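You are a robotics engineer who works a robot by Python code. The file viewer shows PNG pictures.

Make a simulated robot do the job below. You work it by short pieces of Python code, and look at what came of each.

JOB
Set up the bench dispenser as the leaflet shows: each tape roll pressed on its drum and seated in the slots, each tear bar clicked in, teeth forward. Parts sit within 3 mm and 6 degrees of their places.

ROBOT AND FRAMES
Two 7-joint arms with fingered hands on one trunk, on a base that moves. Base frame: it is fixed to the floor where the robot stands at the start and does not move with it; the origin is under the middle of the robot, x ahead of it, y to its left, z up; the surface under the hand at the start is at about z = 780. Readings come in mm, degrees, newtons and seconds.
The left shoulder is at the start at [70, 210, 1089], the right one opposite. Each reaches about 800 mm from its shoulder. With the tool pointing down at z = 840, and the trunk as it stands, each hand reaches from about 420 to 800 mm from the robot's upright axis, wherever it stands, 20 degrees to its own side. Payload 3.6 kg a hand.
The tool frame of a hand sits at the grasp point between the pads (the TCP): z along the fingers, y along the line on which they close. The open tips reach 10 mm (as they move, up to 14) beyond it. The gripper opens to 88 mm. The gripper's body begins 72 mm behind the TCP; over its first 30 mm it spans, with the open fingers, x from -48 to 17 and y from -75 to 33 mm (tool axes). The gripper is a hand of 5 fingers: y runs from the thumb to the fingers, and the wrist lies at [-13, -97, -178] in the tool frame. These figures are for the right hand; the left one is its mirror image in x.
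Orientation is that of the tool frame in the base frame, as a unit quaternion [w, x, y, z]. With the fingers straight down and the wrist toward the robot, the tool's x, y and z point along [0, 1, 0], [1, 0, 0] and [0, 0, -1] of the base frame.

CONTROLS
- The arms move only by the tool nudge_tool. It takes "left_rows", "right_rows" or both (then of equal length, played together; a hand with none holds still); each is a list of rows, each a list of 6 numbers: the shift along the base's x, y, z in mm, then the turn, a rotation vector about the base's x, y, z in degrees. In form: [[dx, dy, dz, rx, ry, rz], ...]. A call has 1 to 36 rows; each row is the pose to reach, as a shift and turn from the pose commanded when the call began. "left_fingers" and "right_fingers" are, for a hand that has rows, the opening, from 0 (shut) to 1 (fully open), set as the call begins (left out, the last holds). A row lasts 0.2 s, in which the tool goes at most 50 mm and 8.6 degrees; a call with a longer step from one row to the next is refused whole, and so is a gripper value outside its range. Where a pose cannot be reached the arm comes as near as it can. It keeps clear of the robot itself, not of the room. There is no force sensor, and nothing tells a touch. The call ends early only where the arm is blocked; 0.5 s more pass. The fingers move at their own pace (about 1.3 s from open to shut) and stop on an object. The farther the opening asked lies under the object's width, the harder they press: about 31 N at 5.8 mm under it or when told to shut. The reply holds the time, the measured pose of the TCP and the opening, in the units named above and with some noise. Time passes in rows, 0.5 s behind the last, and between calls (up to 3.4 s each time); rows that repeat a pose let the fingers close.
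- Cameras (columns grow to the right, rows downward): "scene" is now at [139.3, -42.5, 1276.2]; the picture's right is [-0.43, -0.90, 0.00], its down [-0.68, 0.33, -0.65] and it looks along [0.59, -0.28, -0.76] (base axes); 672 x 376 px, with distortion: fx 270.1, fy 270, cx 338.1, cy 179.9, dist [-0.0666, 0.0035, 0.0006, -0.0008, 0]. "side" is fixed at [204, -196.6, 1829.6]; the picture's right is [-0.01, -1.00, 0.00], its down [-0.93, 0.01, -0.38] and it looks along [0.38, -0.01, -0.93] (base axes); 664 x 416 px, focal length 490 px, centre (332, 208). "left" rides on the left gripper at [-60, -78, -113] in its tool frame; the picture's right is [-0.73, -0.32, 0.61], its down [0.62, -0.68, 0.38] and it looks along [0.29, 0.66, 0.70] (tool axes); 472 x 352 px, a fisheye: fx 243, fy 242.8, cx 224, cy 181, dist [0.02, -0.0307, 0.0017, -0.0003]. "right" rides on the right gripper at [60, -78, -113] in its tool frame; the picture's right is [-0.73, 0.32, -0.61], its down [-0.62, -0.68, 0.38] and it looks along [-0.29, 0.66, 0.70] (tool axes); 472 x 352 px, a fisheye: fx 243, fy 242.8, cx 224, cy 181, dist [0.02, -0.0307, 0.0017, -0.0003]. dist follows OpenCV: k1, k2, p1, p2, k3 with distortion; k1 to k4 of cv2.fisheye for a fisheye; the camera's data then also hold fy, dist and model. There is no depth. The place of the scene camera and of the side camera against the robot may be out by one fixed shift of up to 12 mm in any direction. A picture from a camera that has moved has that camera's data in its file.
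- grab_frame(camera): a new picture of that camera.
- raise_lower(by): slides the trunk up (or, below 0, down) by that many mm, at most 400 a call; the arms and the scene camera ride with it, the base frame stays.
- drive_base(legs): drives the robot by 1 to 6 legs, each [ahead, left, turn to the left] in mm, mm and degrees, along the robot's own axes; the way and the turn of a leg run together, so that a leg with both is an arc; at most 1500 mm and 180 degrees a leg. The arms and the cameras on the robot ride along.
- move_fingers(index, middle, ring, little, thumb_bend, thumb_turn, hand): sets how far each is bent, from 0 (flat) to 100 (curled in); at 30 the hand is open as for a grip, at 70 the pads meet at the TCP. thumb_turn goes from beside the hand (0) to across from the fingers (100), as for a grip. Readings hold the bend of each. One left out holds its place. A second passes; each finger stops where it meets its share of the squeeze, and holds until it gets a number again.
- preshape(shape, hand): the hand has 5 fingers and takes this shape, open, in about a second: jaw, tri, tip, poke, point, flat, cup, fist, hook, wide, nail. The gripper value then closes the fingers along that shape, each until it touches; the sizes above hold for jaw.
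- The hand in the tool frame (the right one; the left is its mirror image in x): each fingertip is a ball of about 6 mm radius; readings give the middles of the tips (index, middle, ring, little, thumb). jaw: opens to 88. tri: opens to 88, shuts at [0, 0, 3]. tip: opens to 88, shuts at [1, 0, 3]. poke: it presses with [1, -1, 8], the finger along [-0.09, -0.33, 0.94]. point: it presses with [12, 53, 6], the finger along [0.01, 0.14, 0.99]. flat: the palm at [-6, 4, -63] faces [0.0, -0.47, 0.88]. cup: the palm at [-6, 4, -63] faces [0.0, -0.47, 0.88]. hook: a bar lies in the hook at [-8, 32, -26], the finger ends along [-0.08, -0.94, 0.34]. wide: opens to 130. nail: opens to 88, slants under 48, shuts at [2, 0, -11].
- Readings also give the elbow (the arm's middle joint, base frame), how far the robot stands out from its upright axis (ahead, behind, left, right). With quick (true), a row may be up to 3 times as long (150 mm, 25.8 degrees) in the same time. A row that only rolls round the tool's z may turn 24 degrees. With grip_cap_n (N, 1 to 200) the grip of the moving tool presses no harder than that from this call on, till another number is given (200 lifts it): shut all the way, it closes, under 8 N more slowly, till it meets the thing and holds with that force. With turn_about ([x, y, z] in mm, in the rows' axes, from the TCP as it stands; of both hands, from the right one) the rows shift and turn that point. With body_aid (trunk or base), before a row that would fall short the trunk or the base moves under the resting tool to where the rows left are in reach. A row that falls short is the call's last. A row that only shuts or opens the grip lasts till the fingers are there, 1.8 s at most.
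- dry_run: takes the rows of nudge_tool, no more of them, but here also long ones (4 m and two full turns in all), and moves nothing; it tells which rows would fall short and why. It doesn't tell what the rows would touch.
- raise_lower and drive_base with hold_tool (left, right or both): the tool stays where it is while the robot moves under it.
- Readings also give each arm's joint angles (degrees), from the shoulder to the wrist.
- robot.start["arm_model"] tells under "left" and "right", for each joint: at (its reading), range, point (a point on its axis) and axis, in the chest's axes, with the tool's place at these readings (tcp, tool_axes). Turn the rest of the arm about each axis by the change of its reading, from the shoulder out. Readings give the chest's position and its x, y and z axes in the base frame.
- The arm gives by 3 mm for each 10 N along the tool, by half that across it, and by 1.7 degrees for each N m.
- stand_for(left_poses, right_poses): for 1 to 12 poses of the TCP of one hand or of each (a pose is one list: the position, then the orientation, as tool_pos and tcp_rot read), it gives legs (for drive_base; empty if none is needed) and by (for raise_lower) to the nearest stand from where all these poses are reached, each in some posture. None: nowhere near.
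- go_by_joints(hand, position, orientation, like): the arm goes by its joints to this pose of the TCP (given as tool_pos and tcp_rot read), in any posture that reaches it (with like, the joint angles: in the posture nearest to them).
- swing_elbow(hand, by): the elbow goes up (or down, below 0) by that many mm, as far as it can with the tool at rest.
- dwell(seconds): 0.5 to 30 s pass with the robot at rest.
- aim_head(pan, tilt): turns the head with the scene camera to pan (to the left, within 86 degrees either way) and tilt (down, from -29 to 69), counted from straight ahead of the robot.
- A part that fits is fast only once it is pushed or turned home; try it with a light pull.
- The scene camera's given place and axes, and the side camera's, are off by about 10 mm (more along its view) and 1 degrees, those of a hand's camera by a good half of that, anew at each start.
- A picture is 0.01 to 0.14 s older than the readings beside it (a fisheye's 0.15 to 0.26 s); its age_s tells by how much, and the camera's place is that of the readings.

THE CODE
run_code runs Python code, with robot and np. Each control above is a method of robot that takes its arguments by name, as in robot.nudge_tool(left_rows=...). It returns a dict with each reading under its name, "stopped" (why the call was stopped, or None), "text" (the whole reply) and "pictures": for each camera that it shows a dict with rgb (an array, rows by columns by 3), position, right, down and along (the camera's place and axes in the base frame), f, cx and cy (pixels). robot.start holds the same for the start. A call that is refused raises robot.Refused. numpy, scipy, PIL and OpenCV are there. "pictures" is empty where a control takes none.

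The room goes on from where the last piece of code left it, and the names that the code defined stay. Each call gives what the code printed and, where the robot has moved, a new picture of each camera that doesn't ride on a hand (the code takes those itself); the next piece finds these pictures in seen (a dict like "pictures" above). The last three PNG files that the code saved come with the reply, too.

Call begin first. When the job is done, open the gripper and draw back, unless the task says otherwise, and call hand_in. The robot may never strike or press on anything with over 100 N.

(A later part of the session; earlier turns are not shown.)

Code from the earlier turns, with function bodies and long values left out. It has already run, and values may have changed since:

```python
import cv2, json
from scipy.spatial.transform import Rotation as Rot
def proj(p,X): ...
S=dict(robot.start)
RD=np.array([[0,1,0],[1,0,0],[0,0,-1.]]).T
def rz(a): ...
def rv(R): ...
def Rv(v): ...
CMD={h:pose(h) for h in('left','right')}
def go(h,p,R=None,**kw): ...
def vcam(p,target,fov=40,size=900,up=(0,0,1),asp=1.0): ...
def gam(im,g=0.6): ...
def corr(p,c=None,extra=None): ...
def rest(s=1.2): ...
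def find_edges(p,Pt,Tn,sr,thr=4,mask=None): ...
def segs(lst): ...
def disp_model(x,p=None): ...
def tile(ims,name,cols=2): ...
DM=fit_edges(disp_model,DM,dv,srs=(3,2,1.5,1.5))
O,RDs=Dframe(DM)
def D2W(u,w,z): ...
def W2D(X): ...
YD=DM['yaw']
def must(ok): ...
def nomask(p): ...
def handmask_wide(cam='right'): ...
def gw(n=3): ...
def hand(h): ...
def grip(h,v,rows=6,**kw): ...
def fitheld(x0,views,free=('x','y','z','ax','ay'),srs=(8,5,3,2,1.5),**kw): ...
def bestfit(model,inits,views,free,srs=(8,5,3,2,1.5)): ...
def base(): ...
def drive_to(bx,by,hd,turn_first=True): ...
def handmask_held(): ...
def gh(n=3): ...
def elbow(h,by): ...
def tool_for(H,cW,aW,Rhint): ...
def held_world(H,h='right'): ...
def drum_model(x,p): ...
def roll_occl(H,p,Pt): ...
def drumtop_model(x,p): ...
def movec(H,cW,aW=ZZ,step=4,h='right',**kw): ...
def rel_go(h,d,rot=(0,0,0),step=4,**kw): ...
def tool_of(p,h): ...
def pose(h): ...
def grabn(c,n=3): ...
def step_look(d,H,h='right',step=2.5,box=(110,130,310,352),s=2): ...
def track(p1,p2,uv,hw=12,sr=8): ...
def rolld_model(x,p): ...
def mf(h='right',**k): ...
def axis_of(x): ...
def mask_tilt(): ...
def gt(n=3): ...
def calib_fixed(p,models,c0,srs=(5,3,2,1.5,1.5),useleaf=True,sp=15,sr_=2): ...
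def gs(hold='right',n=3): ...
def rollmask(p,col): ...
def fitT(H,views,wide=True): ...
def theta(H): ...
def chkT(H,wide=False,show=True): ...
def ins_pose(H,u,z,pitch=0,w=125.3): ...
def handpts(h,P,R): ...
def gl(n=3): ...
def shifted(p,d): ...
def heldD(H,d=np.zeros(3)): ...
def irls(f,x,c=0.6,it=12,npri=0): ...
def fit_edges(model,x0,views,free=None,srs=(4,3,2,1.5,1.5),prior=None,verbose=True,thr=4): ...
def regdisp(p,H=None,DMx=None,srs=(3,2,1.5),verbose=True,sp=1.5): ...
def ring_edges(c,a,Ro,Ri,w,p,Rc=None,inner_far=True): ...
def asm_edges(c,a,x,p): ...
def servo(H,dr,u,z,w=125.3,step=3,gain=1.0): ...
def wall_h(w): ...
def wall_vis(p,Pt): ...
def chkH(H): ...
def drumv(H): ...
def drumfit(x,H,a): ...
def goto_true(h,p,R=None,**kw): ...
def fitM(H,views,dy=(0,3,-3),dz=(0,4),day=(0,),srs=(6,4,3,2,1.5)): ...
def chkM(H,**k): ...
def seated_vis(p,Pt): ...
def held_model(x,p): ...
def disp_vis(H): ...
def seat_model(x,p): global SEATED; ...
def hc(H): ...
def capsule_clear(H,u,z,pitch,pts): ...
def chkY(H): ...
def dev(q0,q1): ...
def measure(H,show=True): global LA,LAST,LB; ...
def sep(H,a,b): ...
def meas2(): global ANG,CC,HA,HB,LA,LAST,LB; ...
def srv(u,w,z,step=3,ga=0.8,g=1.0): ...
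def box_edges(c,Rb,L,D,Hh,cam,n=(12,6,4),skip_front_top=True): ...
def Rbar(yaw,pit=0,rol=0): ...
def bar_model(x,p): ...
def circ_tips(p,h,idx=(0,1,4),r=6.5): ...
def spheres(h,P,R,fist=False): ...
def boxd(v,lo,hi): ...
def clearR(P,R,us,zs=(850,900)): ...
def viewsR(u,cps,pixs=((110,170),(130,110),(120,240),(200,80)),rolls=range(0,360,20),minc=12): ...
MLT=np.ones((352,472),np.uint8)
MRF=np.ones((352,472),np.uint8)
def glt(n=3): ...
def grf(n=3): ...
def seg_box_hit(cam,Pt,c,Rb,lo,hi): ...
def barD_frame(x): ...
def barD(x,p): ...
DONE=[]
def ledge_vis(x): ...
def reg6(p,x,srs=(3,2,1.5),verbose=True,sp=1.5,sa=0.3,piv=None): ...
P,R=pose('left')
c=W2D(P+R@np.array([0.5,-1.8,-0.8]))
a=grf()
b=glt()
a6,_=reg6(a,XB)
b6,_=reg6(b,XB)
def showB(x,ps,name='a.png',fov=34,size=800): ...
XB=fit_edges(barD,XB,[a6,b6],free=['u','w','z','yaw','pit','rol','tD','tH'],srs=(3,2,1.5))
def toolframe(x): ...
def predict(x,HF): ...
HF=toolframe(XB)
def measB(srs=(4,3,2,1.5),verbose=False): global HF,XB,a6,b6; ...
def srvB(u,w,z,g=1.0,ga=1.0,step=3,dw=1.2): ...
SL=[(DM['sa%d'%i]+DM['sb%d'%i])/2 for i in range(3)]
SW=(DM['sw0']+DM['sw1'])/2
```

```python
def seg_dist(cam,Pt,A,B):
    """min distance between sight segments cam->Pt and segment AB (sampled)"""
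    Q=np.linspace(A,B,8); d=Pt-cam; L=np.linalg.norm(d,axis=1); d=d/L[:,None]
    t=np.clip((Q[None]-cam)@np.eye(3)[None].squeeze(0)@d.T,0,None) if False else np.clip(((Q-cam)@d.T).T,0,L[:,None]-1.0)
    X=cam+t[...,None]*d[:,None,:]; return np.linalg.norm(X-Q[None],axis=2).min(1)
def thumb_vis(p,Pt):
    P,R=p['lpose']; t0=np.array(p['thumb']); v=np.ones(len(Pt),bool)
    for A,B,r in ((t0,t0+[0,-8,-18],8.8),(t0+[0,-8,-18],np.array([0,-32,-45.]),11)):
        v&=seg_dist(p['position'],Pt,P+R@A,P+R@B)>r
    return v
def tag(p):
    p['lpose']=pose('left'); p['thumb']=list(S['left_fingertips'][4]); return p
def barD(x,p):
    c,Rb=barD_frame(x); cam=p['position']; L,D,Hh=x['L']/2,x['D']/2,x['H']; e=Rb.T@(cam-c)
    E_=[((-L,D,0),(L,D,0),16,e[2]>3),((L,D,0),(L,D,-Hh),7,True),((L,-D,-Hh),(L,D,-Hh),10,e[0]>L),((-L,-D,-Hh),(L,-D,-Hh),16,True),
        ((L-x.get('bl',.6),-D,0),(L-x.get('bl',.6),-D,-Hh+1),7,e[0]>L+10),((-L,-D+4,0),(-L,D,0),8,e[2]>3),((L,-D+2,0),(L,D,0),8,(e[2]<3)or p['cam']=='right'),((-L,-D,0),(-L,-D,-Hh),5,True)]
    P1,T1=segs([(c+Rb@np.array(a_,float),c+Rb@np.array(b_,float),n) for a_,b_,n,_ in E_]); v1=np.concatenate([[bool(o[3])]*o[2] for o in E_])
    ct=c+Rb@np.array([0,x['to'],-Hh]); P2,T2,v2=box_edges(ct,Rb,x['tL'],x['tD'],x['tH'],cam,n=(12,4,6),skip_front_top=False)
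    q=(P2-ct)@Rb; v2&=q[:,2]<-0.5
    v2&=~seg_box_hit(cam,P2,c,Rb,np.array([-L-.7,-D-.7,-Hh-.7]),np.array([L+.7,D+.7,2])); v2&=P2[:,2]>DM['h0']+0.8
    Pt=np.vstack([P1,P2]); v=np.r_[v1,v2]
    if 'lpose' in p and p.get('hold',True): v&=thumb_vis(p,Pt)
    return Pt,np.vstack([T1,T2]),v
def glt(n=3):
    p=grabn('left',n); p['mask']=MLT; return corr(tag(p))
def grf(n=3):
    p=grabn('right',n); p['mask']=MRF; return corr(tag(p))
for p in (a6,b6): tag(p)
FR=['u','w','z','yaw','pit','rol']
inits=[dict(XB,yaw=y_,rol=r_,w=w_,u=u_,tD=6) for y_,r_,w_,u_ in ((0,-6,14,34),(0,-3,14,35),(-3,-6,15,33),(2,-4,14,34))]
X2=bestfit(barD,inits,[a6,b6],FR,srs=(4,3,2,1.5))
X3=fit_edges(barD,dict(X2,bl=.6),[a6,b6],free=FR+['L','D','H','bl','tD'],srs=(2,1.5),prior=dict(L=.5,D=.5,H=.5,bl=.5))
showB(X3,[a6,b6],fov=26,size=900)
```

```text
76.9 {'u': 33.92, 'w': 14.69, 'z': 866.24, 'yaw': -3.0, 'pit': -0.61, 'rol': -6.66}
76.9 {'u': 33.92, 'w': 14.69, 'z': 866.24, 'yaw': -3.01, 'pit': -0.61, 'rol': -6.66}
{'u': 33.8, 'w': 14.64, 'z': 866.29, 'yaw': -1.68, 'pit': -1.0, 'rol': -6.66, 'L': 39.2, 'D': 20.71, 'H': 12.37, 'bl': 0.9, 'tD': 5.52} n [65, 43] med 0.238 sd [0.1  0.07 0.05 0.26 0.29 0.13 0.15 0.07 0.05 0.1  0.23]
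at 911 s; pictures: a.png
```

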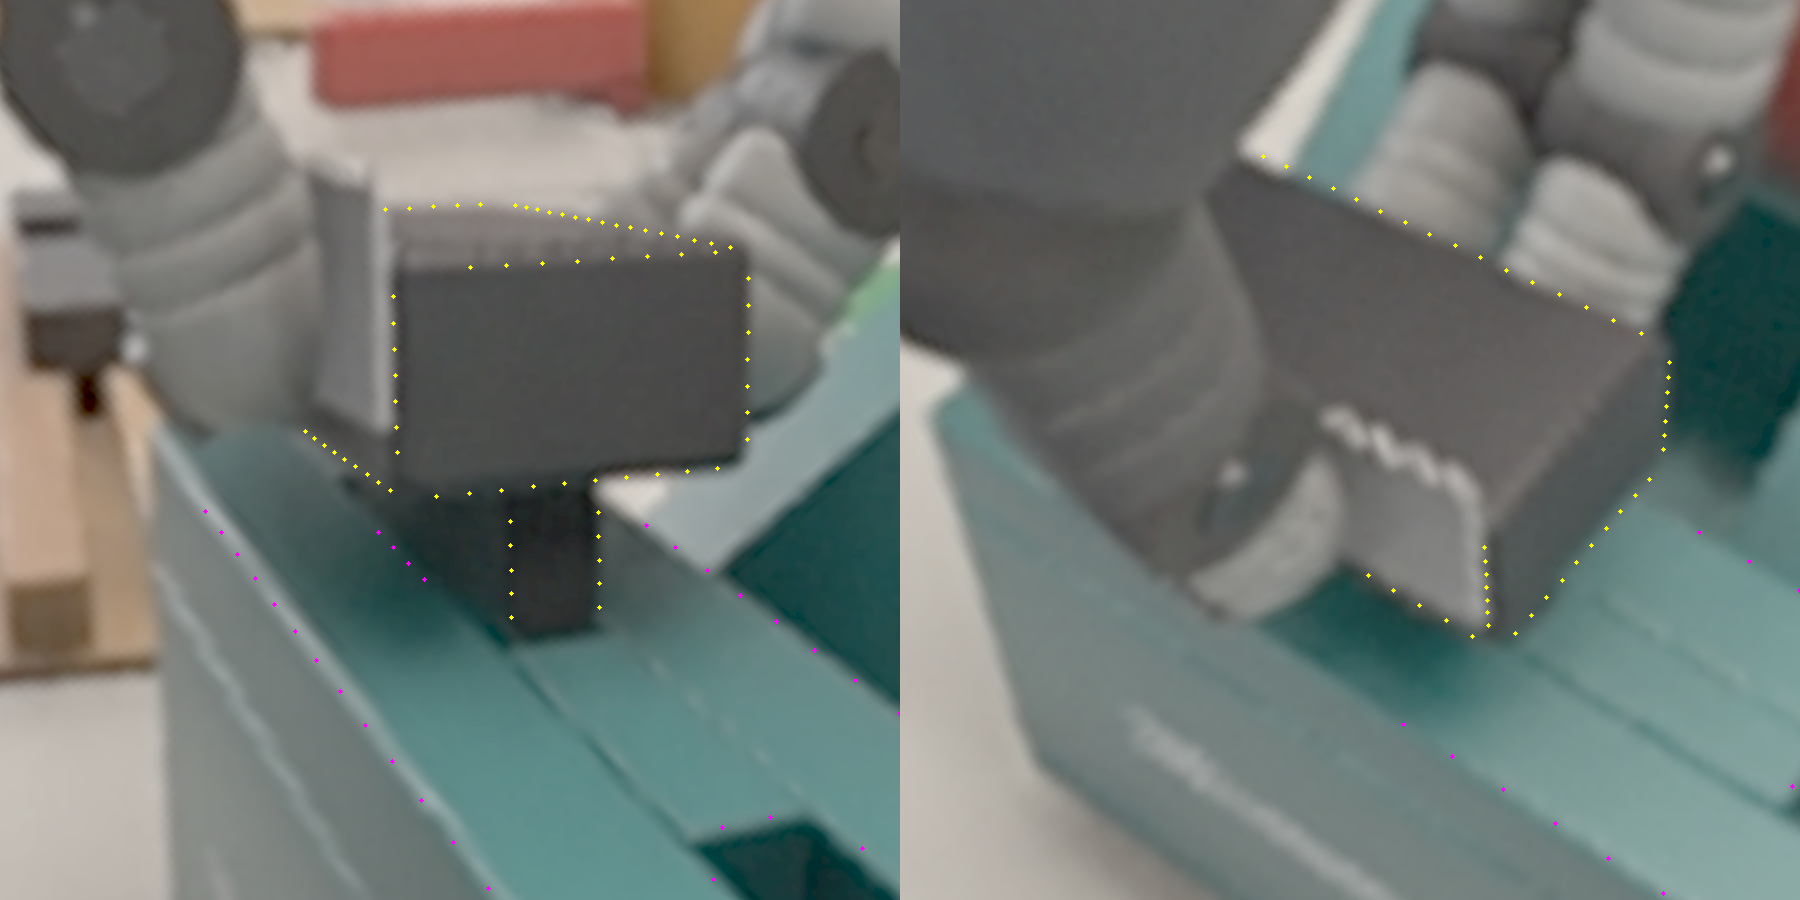

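```python
XB=dict(X3); XB.update(to=0.2,tD=5.8,tH=9.9); HF=toolframe(XB)
tip=srvB(34.3,14.0,866.3,ga=0.0,step=1); 
tip=srvB(34.7,14.0,865.0,ga=0.5,g=0.7,step=1); showB(XB,[a6,b6],fov=26)
```

```text
top [ 33.12  14.66 865.98] tip [ 36.07  14.19 843.91] ang [-1.81 -0.97 -7.65] | in hand [-0.34 -3.52 -0.79] err [-2.18  0.48  1.49] gap 15.2 [(65, 0.27), (44, 0.4)] reg [ 0.  -0.2 -1. ] [ 0.6 -1.1 -0.2]
top [ 34.8   14.58 864.26] tip [ 34.87  13.89 842.  ] ang [ 1.33 -1.79 -0.14] | in hand [-0.07 -1.7  -1.71] err [-0.7  -1.02 -0.13] gap 15.4 [(57, 0.15), (44, 0.21)] reg [-0.6  0.3 -1. ] [0.1 0.3 0.2]
at 915 s; pictures: scene, side, a.png
```

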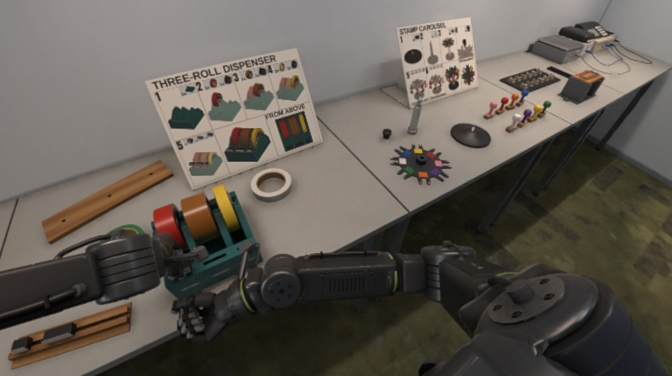

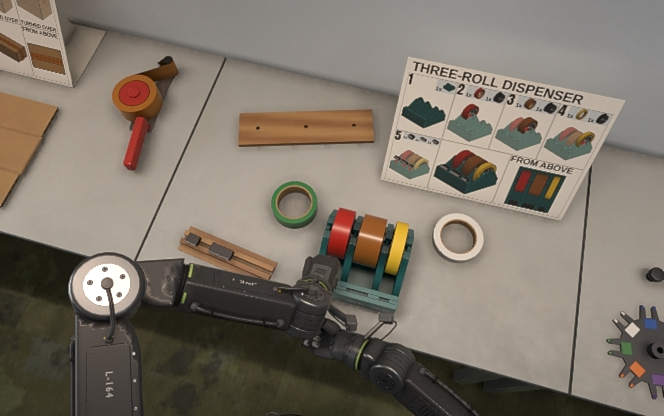

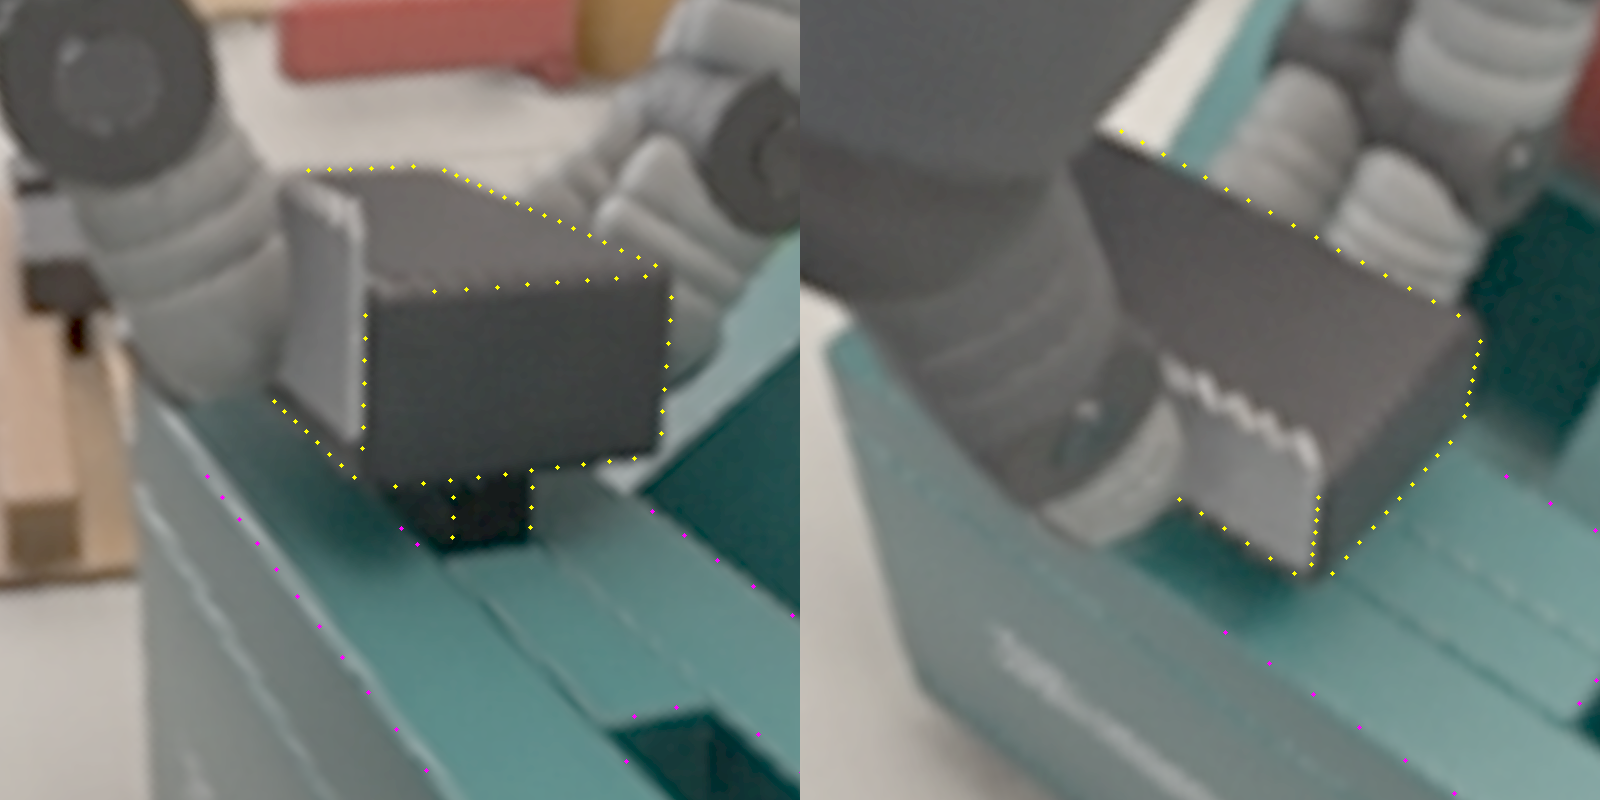

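```python
tip=srvB(35.0,14.0,861.0,ga=0.5,g=0.6,step=1.5)
tip=srvB(35.0,14.0,857.6,ga=0.4,g=0.6,step=1.2); showB(XB,[a6,b6],fov=26)
```

```text
top [ 35.2   13.66 860.36] tip [ 34.95  13.69 838.09] ang [-0.17  0.08  0.64] | in hand [-0.21 -3.85 -0.92] err [-0.58  0.47  0.06] gap 14.8 [(57, 0.31), (44, 0.26)] reg [-0.4  0.1 -1.1] [ 0.2 -1.6 -0.5]
top [ 34.93  13.58 858.86] tip [ 34.82  13.82 836.59] ang [-0.46  0.61  0.3 ] | in hand [-0.16 -1.27 -0.67] err [-0.7  -2.4   1.53] gap 15.3 [(59, 0.41), (44, 0.25)] reg [-0.8  0.  -1.1] [-0.4  0.5 -0.6]
at 919 s; pictures: scene, side, a.png
```

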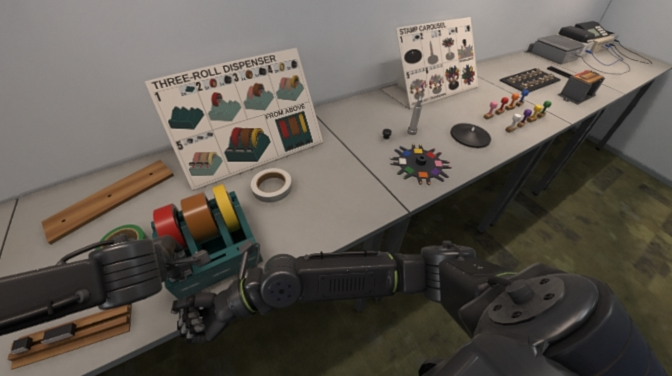

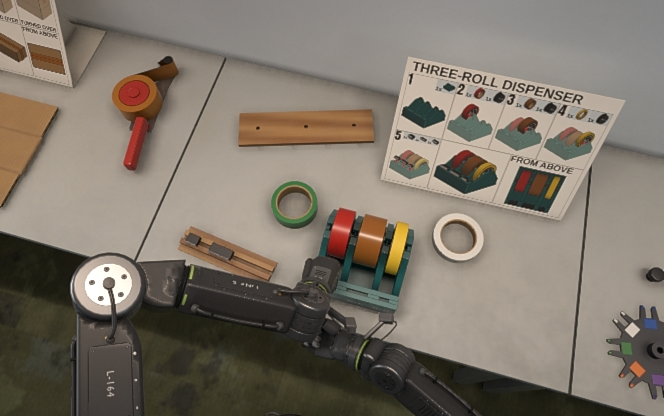

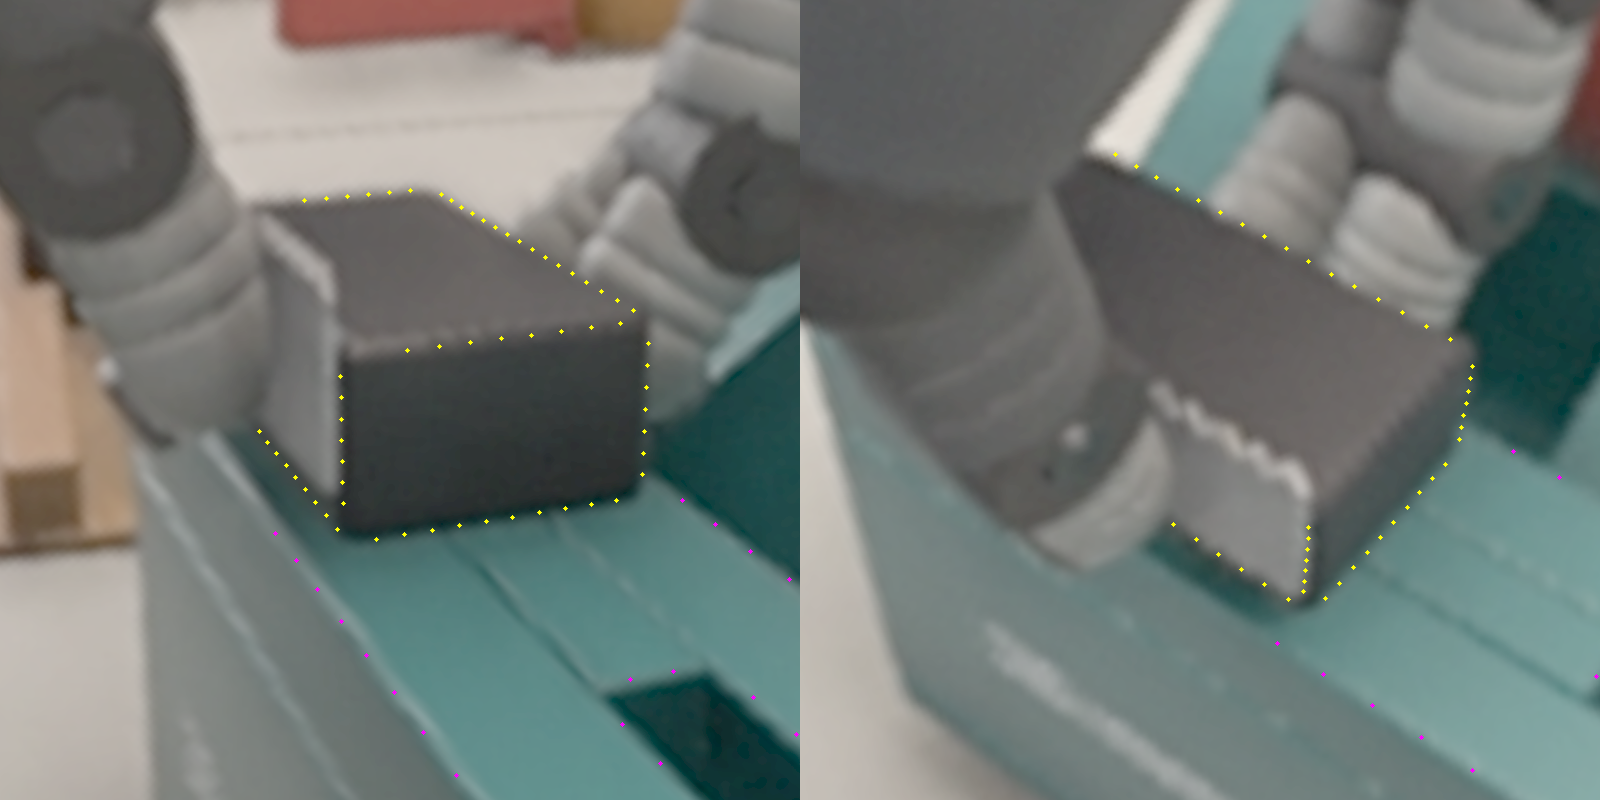

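```python
grip('left',0.0,4,grip_cap_n=30)
for i in range(3):
    must(rel_go('left',[0,0,-2],step=1,quiet=True)); rest(1.0); measB()
    if XB['z']<857.7: break
showB(XB,[a6,b6],fov=26)
```

```text
left gap 14.7 bend [63.0, 64.0, 100.0, 100.0, 60.0, 100.0] tips [[-7.9, 12.8, 4.0], [7.9, 12.4, 3.0], [20.6, -4.5, -55.4], [31.3, -3.7, -59.5], [-0.5, -15.7, 1.8]]
top [ 35.26  13.69 858.72] tip [ 35.08  14.43 836.46] ang [1.38 1.89 0.41] | in hand [ 0.03 -2.68 -2.41] err [-0.2  -0.82  1.7 ] gap 14.8 [(59, 0.28), (42, 0.26)] reg [-0.7  0.1 -1.1] [-0.1 -1.1  0.4]
top [ 35.35  13.74 858.79] tip [ 35.05  14.19 836.53] ang [1.38 1.17 0.74] | in hand [ 0.86 -2.67 -3.52] err [ 0.72 -0.75  2.66] gap 15.8 [(57, 0.23), (39, 0.26)] reg [-0.4  0.5 -1.1] [ 0.7 -0.8  0.9]
top [ 35.51  13.82 858.73] tip [ 35.35  14.5  836.48] ang [0.82 1.76 0.38] | in hand [ 0.58 -2.41 -2.29] err [ 0.6  -0.96  5.82] gap 14.8 [(60, 0.21), (38, 0.25)] reg [-0.8 -0.2 -0.9] [-0.1 -0.5 -0.5]
at 926 s; pictures: scene, side, a.png
```

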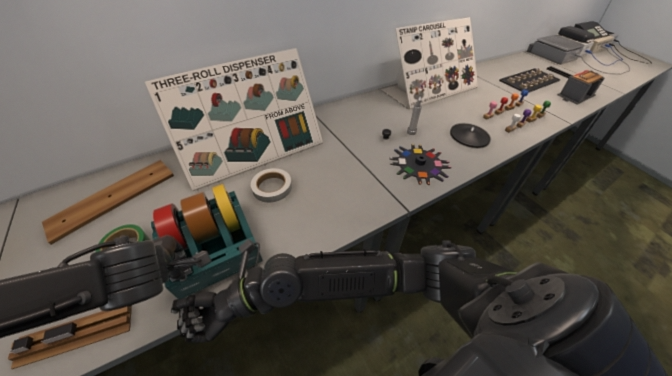

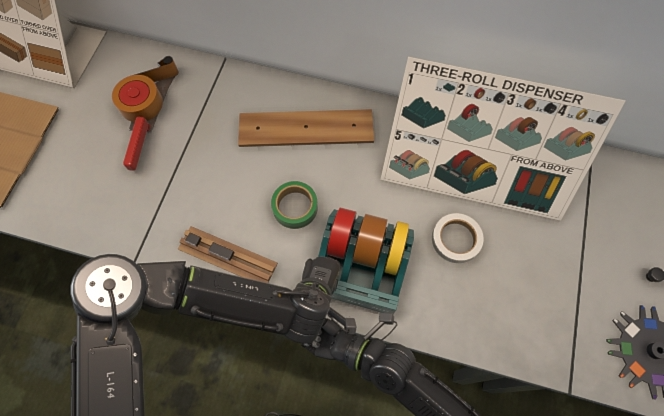

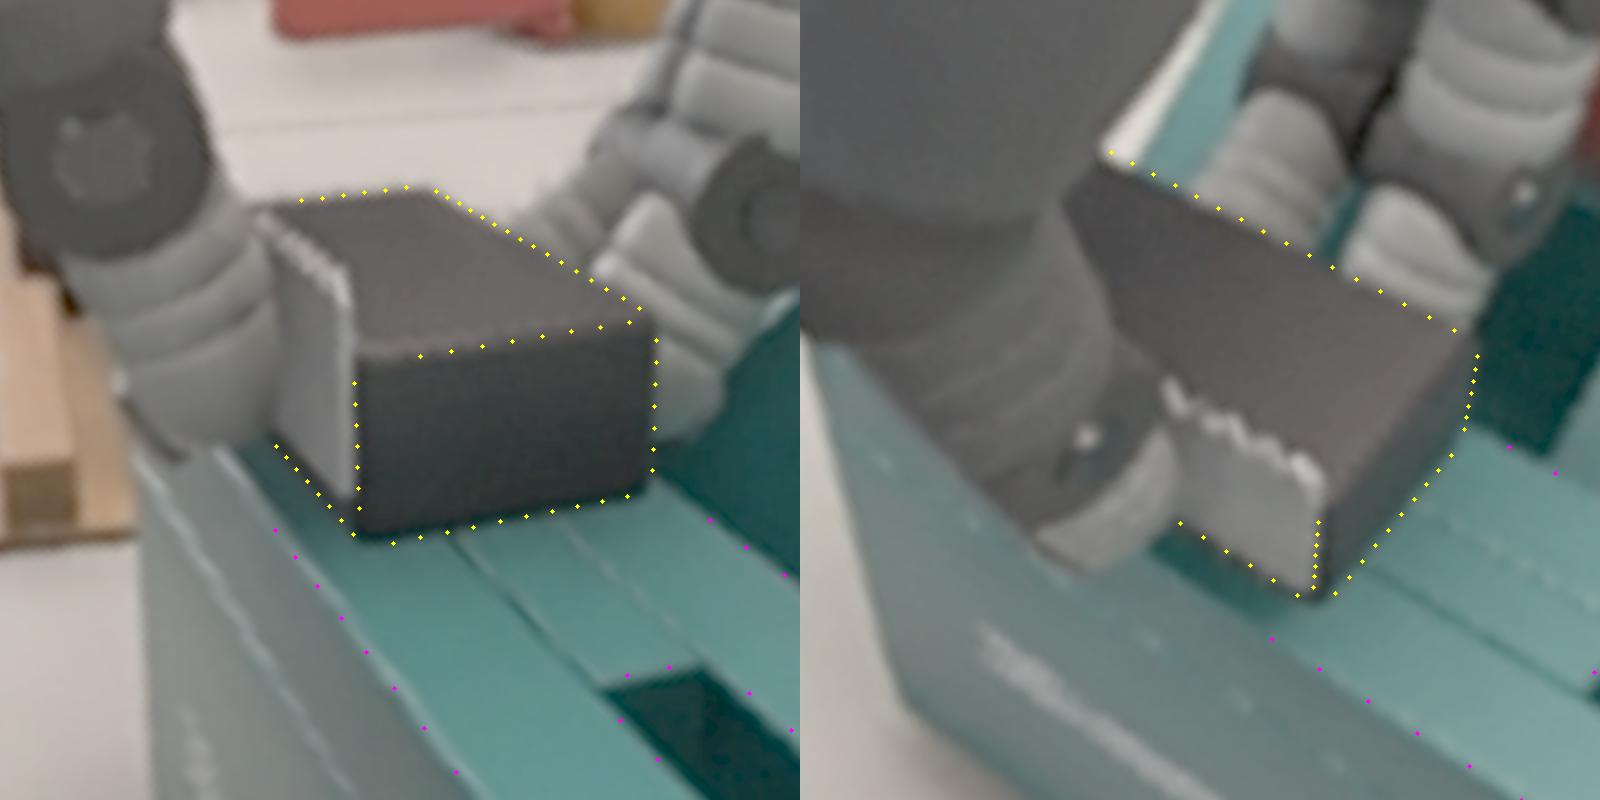

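```python
for i in range(3):
    must(rel_go('left',[0,0,-2],step=1,quiet=True)); rest(1.0); measB()
    if XB['z']<857.9 or (pose('left')[0]-CMD['left'][0])[2]>9.5: break
hand('left'); showB(XB,[a6,b6],fov=26)
```

```text
top [ 35.55  13.71 858.88] tip [ 35.36  14.34 836.62] ang [1.1  1.63 0.47] | in hand [ 0.61 -2.77 -2.73] err [ 0.67 -0.7   7.54] gap 14.8 [(60, 0.23), (39, 0.29)] reg [-0.7 -0.2 -0.9] [-0.1 -0.6 -0.5]
top [ 35.63  13.98 858.64] tip [ 35.45  14.61 836.38] ang [0.94 1.63 0.42] | in hand [-2.71 -4.15 -2.84] err [-2.62  0.89  9.22] gap 14.7 [(58, 0.2), (43, 0.26)] reg [-1.1  0.8 -0.3] [ 0.2 -1.3 -0.8]
top [ 35.64  13.89 858.71] tip [ 35.45  14.47 836.45] ang [1.03 1.5  0.46] | in hand [-2.58 -4.23 -3.12] err [-2.48  0.9  11.02] gap 14.8 [(58, 0.24), (40, 0.3)] reg [-1.1  0.8 -0.2] [ 0.2 -1.3 -0.8]
left gap 14.8 bend [64.0, 66.0, 100.0, 100.0, 58.0, 100.0] tips [[-12.9, 11.3, 2.5], [5.8, 11.7, 2.2], [20.6, -4.5, -55.4], [31.3, -3.7, -59.5], [-2.0, -17.0, 1.9]]
at 931 s; pictures: scene, side, a.png
```

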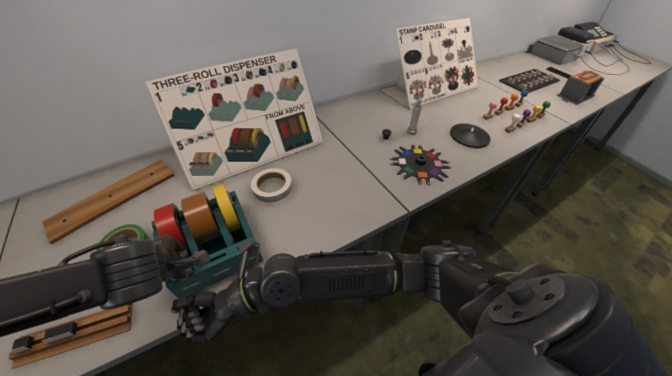

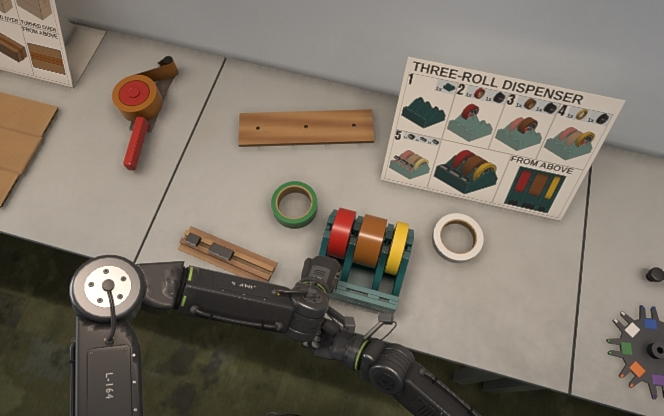

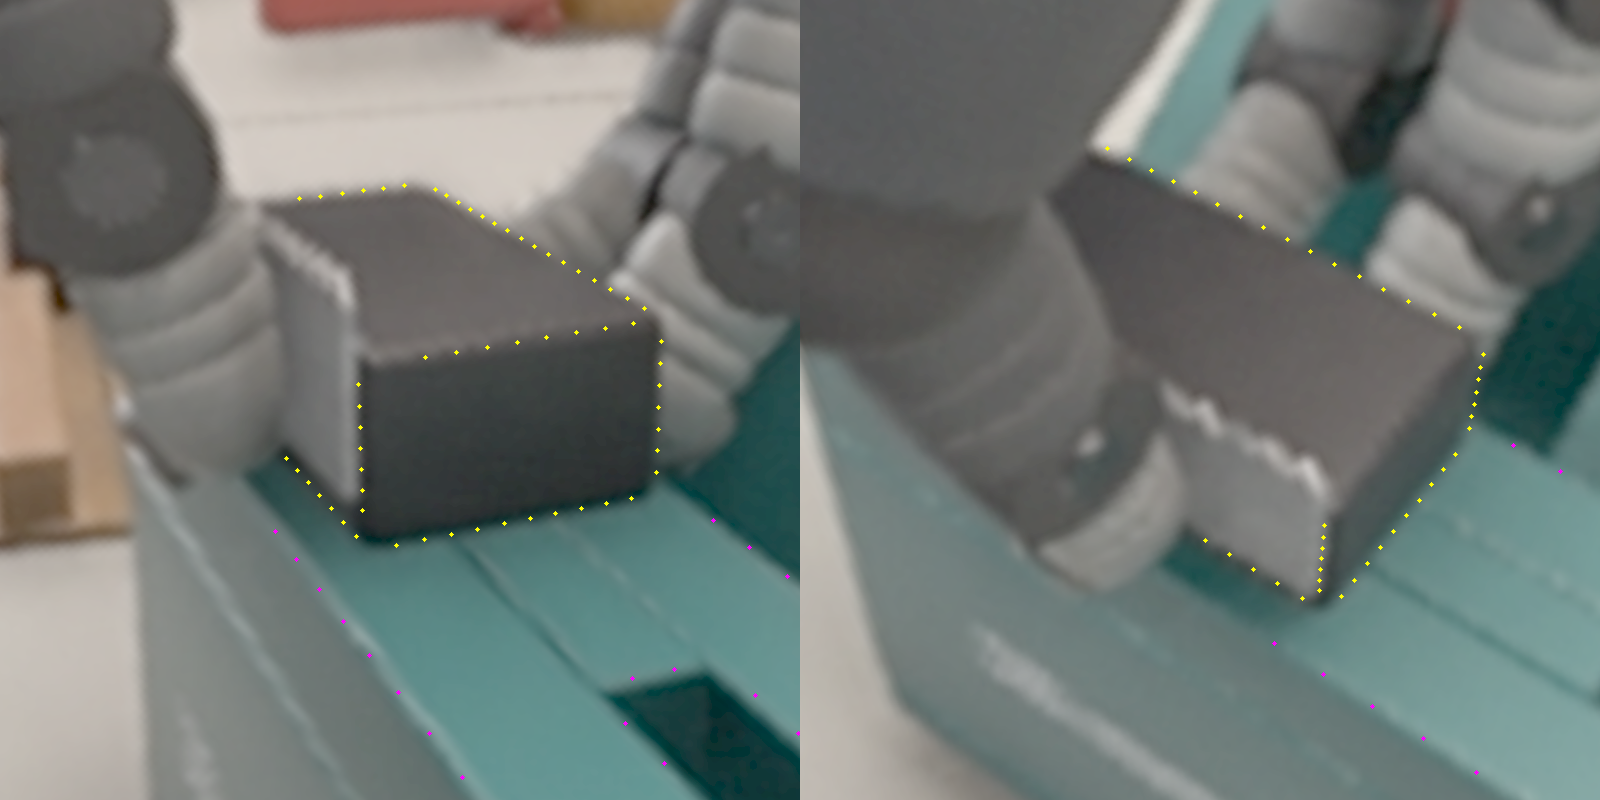

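```python
must(rel_go('left',[0,0,9],step=2,quiet=True)); rest(1.0); measB()
for i in range(4):
    must(rel_go('left',[0,0,2],step=1,quiet=True)); rest(1.0); measB()
    e=(pose('left')[0]-CMD['left'][0])[2]
    if XB['z']>860 or e<-2.0: break
hand('left'); showB(XB,[a6,b6],fov=26)
```

```text
top [ 35.58  13.79 858.82] tip [ 35.42  14.57 836.56] ang [1.14 2.01 0.37] | in hand [-2.05 -2.83 -2.44] err [-1.99 -0.62  2.76] gap 14.7 [(60, 0.22), (43, 0.24)] reg [ 0.3  0.4 -1.9] [-0.4  0.  -0.5]
top [ 35.66  13.84 858.97] tip [ 35.43  14.41 836.71] ang [1.09 1.46 0.57] | in hand [-2.21 -2.7  -2.3 ] err [-2.07 -0.7   1.05] gap 14.6 [(61, 0.34), (43, 0.25)] reg [ 0.3  0.3 -1.9] [-0.4  0.  -0.4]
top [ 35.66  13.79 858.98] tip [ 35.47  14.52 836.72] ang [1.18 1.89 0.47] | in hand [-2.25 -2.72 -2.22] err [-2.1  -0.74 -0.86] gap 14.5 [(60, 0.32), (44, 0.24)] reg [ 0.4  0.3 -1.8] [-0.4  0.  -0.3]
top [ 35.71  13.89 858.86] tip [ 35.4   14.27 836.6 ] ang [1.11 0.99 0.79] | in hand [-2.46 -3.5  -3.07] err [-2.29  0.15 -3.81] gap 13.9 [(56, 0.26), (42, 0.22)] reg [-0.7  0.  -1. ] [-0.3 -0.8  1. ]
left gap 13.9 bend [63.0, 65.0, 100.0, 100.0, 58.0, 100.0] tips [[-13.0, 12.2, 2.6], [5.8, 11.7, 2.2], [20.6, -4.5, -55.4], [31.3, -3.7, -59.5], [-2.4, -17.0, 2.1]]
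at 938 s; pictures: scene, side, a.png
```

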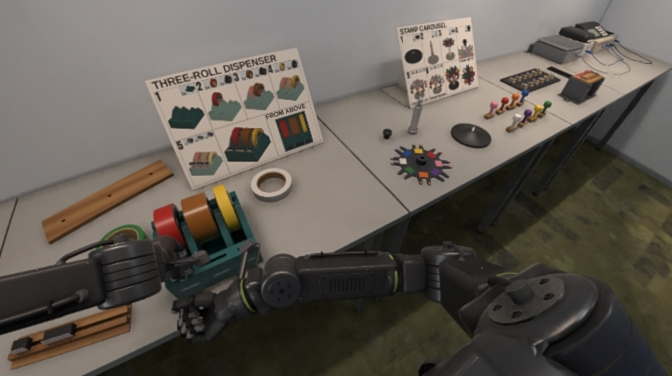

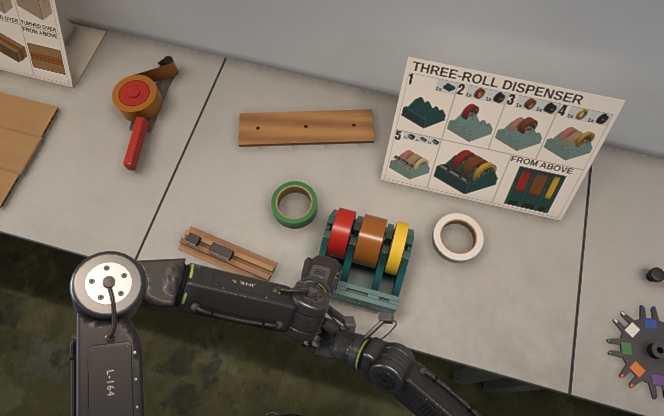

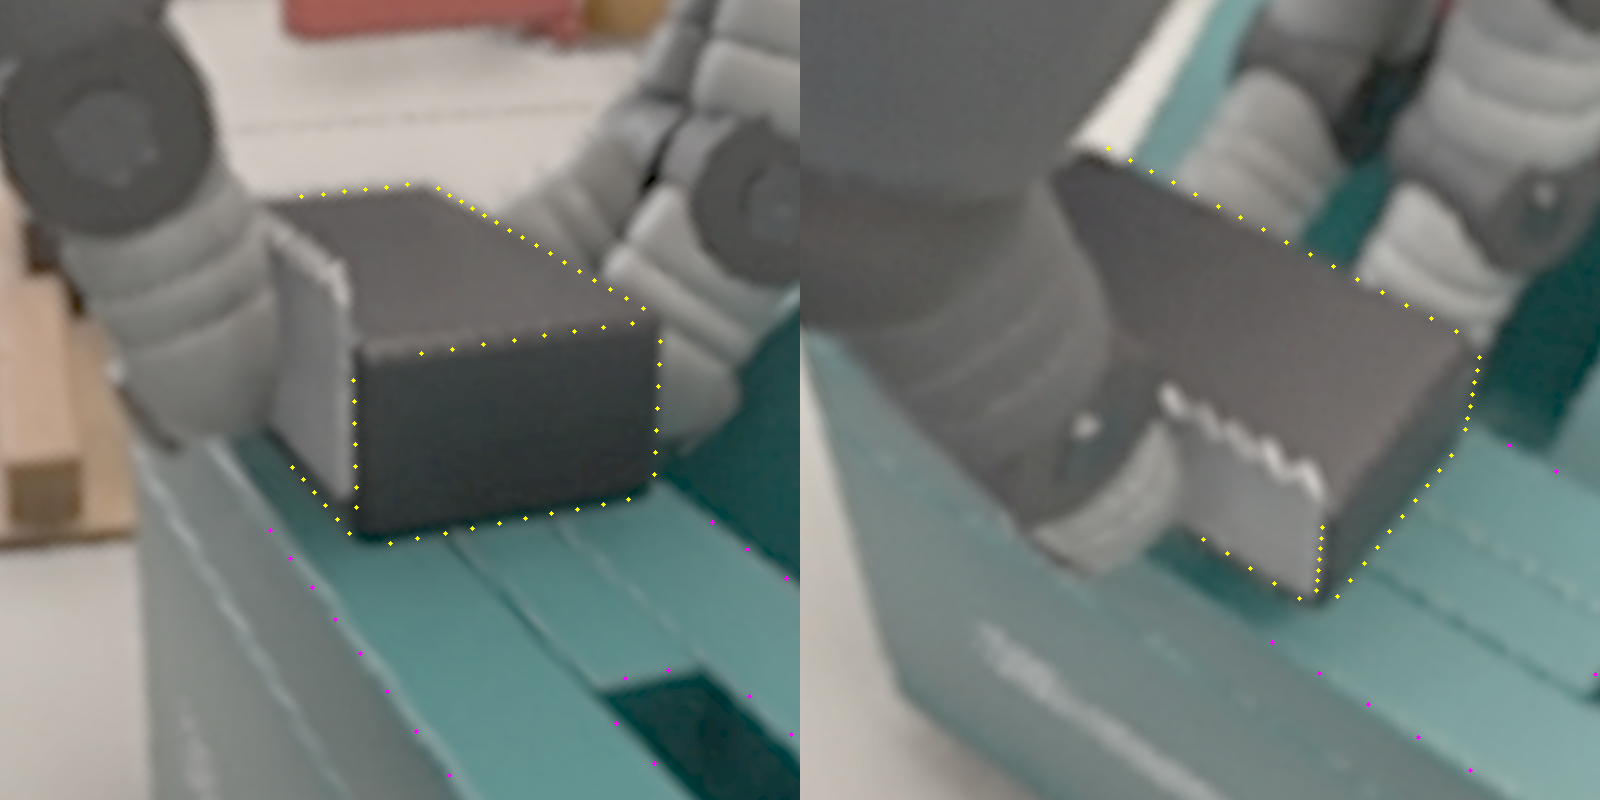

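```python
must(rel_go('left',[0,0,-3],step=1.5,quiet=True)); grip('left',0.42,6); rest(0.8); measB()
Pn=D2W(XB['u'],XB['w']+1.5,XB['z']-0.8)
must(goto_true('left',Pn,rz(YD+1)@RD,step=2,quiet=True)); rest(1.0); HF=toolframe(XB); measB()
grip('left',0.0,7,grip_cap_n=12); rest(0.6); HF=toolframe(XB); measB()
for i in range(3):
    must(rel_go('left',[0,0,2],step=1,quiet=True)); rest(1.0); HF=toolframe(XB); measB()
    e=(pose('left')[0]-CMD['left'][0])[2]
    if XB['z']>860.5 or e<-3.0: break
hand('left'); showB(XB,[a6,b6],fov=26)
```

```text
left gap 37.1 bend [53.0, 53.0, 95.0, 96.0, 53.0, 100.0] tips [[-8.0, 23.7, 4.0], [6.1, 24.0, 2.5], [20.9, -6.0, -46.7], [30.6, -7.0, -52.5], [0.5, -25.6, 3.3]]
top [ 35.65  14.37 858.93] tip [ 35.33  14.58 836.67] ang [0.02 0.55 0.81] | in hand [-2.52 -1.98 -2.39] err [-2.36 -0.87 -0.08] gap 37.1 [(71, 0.39), (38, 0.25)] reg [-0.4  0.5 -2.1] [ 0.8 -0.7 -0. ]
top [ 35.6   14.31 858.92] tip [ 35.31  14.57 836.65] ang [0.14 0.68 0.75] | in hand [ 0.14 -1.29 -1.95] err [-2.28 -1.14 -1.25] gap 37.1 [(67, 0.34), (37, 0.24)] reg [-0.5  0.6 -2.2] [0.8 0.  0.2]
left gap 16.5 bend [62.0, 63.0, 100.0, 100.0, 61.0, 100.0] tips [[-6.7, 12.9, 4.6], [7.2, 14.1, 2.5], [21.4, -5.2, -53.9], [30.6, -3.4, -59.5], [0.2, -16.6, 2.2]]
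top [ 35.82  13.57 859.15] tip [ 35.57  14.23 836.89] ang [1.49 1.72 0.6 ] | in hand [ 0.13 -2.16 -2.34] err [-2.08 -1.01 -1.4 ] gap 16.3 [(61, 0.23), (42, 0.23)] reg [-0.2  0.3 -1.9] [0.7 0.  0.2]
top [ 35.76  13.68 859.13] tip [ 35.44  13.95 836.87] ang [1.3  0.71 0.82] | in hand [ 0.26 -2.03 -1.64] err [-2.01 -1.02 -2.72] gap 15.9 [(59, 0.28), (40, 0.22)] reg [-0.2  0.3 -2. ] [ 0.8 -0.   0.1]
top [ 34.06  17.01 859.24] tip [ 32.94  16.42 837.01] ang [-7.64 -1.88  2.66] | in hand [2.89 1.37 2.97] err [-1.05 -1.06  0.02] gap 15.8 [(27, 0.3), (22, 0.54)] reg [-0.4  0.4 -2. ] [ 0.2 -0.3 -0.1]
top [ 34.08  16.13 860.45] tip [ 31.93  19.71 838.58] ang [-9.08  8.32  6.92] | in hand [ 2.29 -0.01  2.91] err [-1.65 -0.57 -0.84] gap 16.2 [(29, 0.4), (29, 0.65)] reg [-0.5  0.5 -2.1] [ 0.4 -0.6  0.1]
left gap 16.2 bend [63.0, 64.0, 100.0, 100.0, 61.0, 100.0] tips [[-7.5, 12.8, 4.1], [7.7, 12.9, 2.9], [21.6, -3.7, -54.8], [30.6, -3.4, -59.5], [0.6, -16.5, 2.6]]
at 952 s; pictures: scene, side, a.png
```

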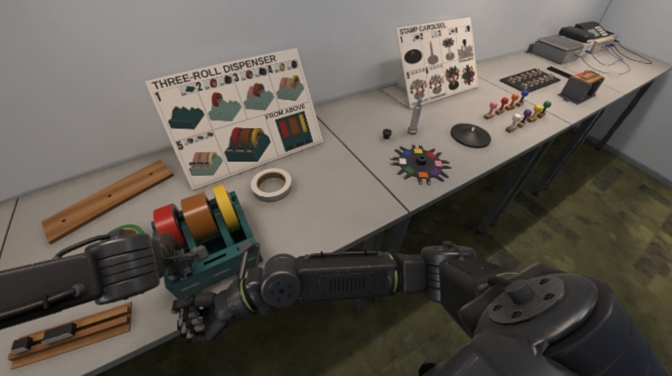

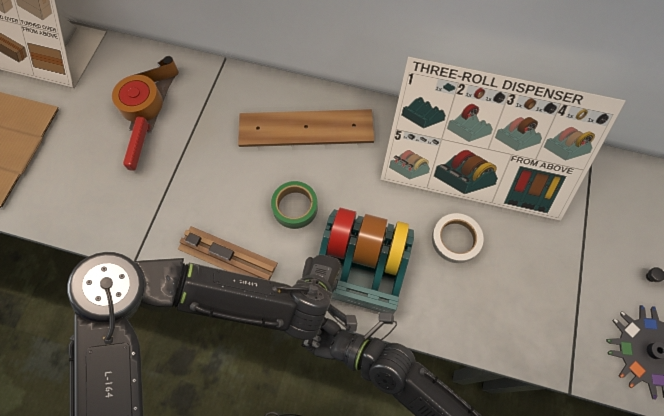

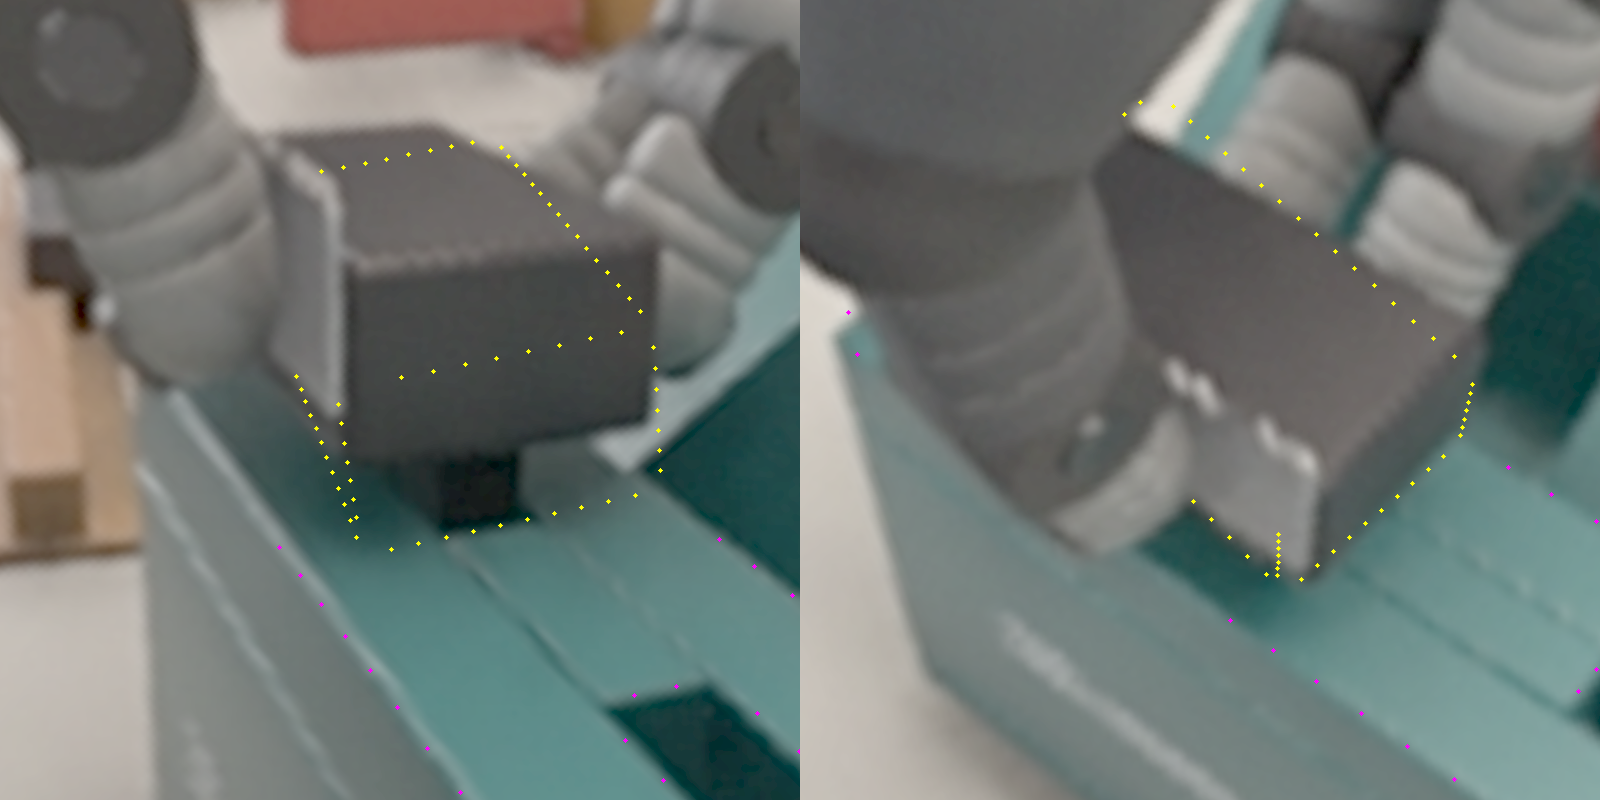

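```python
XG=dict(XB,u=35.3,w=14,z=864.5,yaw=0.5,pit=0.5,rol=0.5); XB=XG; HF=toolframe(XB); measB(srs=(6,4,3,2,1.5))
must(rel_go('left',[0,0,-1.5],step=1,quiet=True)); rest(1.0); measB()
grip('left',0.42,6); rest(1.0)
def measF(zs=(858.9,860.5,862,863.5),show=True):
    global XB,HF,a6,b6
    a=grf(); b=glt(); a6,da=reg6(a,XB,verbose=False); b6,db=reg6(b,XB,verbose=False)
    XB=bestfit(barD,[dict(XB,z=z,w=14,yaw=0,pit=0,rol=0) for z in zs],[a6,b6],FR,srs=(4,3,2,1.5)); HF=toolframe(XB)
    if show: showB(XB,[a6,b6],fov=26)
measF()
```

```text
top [ 35.7   13.39 865.63] tip [ 35.25  13.22 843.37] ang [-0.42 -0.45  1.16] | in hand [ 0.69 -2.77 -2.26] err [-1.65 -0.57 -0.84] gap 16.2 [(60, 0.21), (42, 0.21)] reg [-0.5  0.5 -2.1] [ 0.4 -0.6  0.1]
top [ 35.55  13.4  865.03] tip [ 34.94  13.58 842.77] ang [-0.01  0.45  1.57] | in hand [ 0.12 -2.48 -1.45] err [-2.37 -0.85  0.87] gap 16.2 [(62, 0.2), (42, 0.18)] reg [-0.4  0.6 -2.1] [ 0.8 -0.2 -0.7]
left gap 36.7 bend [53.0, 53.0, 95.0, 96.0, 54.0, 100.0] tips [[-8.1, 24.2, 2.8], [6.4, 24.0, 2.8], [21.4, -6.8, -47.2], [30.4, -6.7, -51.5], [1.0, -26.0, 3.4]]
90.2 {'u': 35.17, 'w': 13.59, 'z': 858.91, 'yaw': -0.76, 'pit': 1.27, 'rol': 0.64}
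89.4 {'u': 35.17, 'w': 13.59, 'z': 858.91, 'yaw': -0.76, 'pit': 1.27, 'rol': 0.64}
at 957 s; pictures: scene, side, a.png
```

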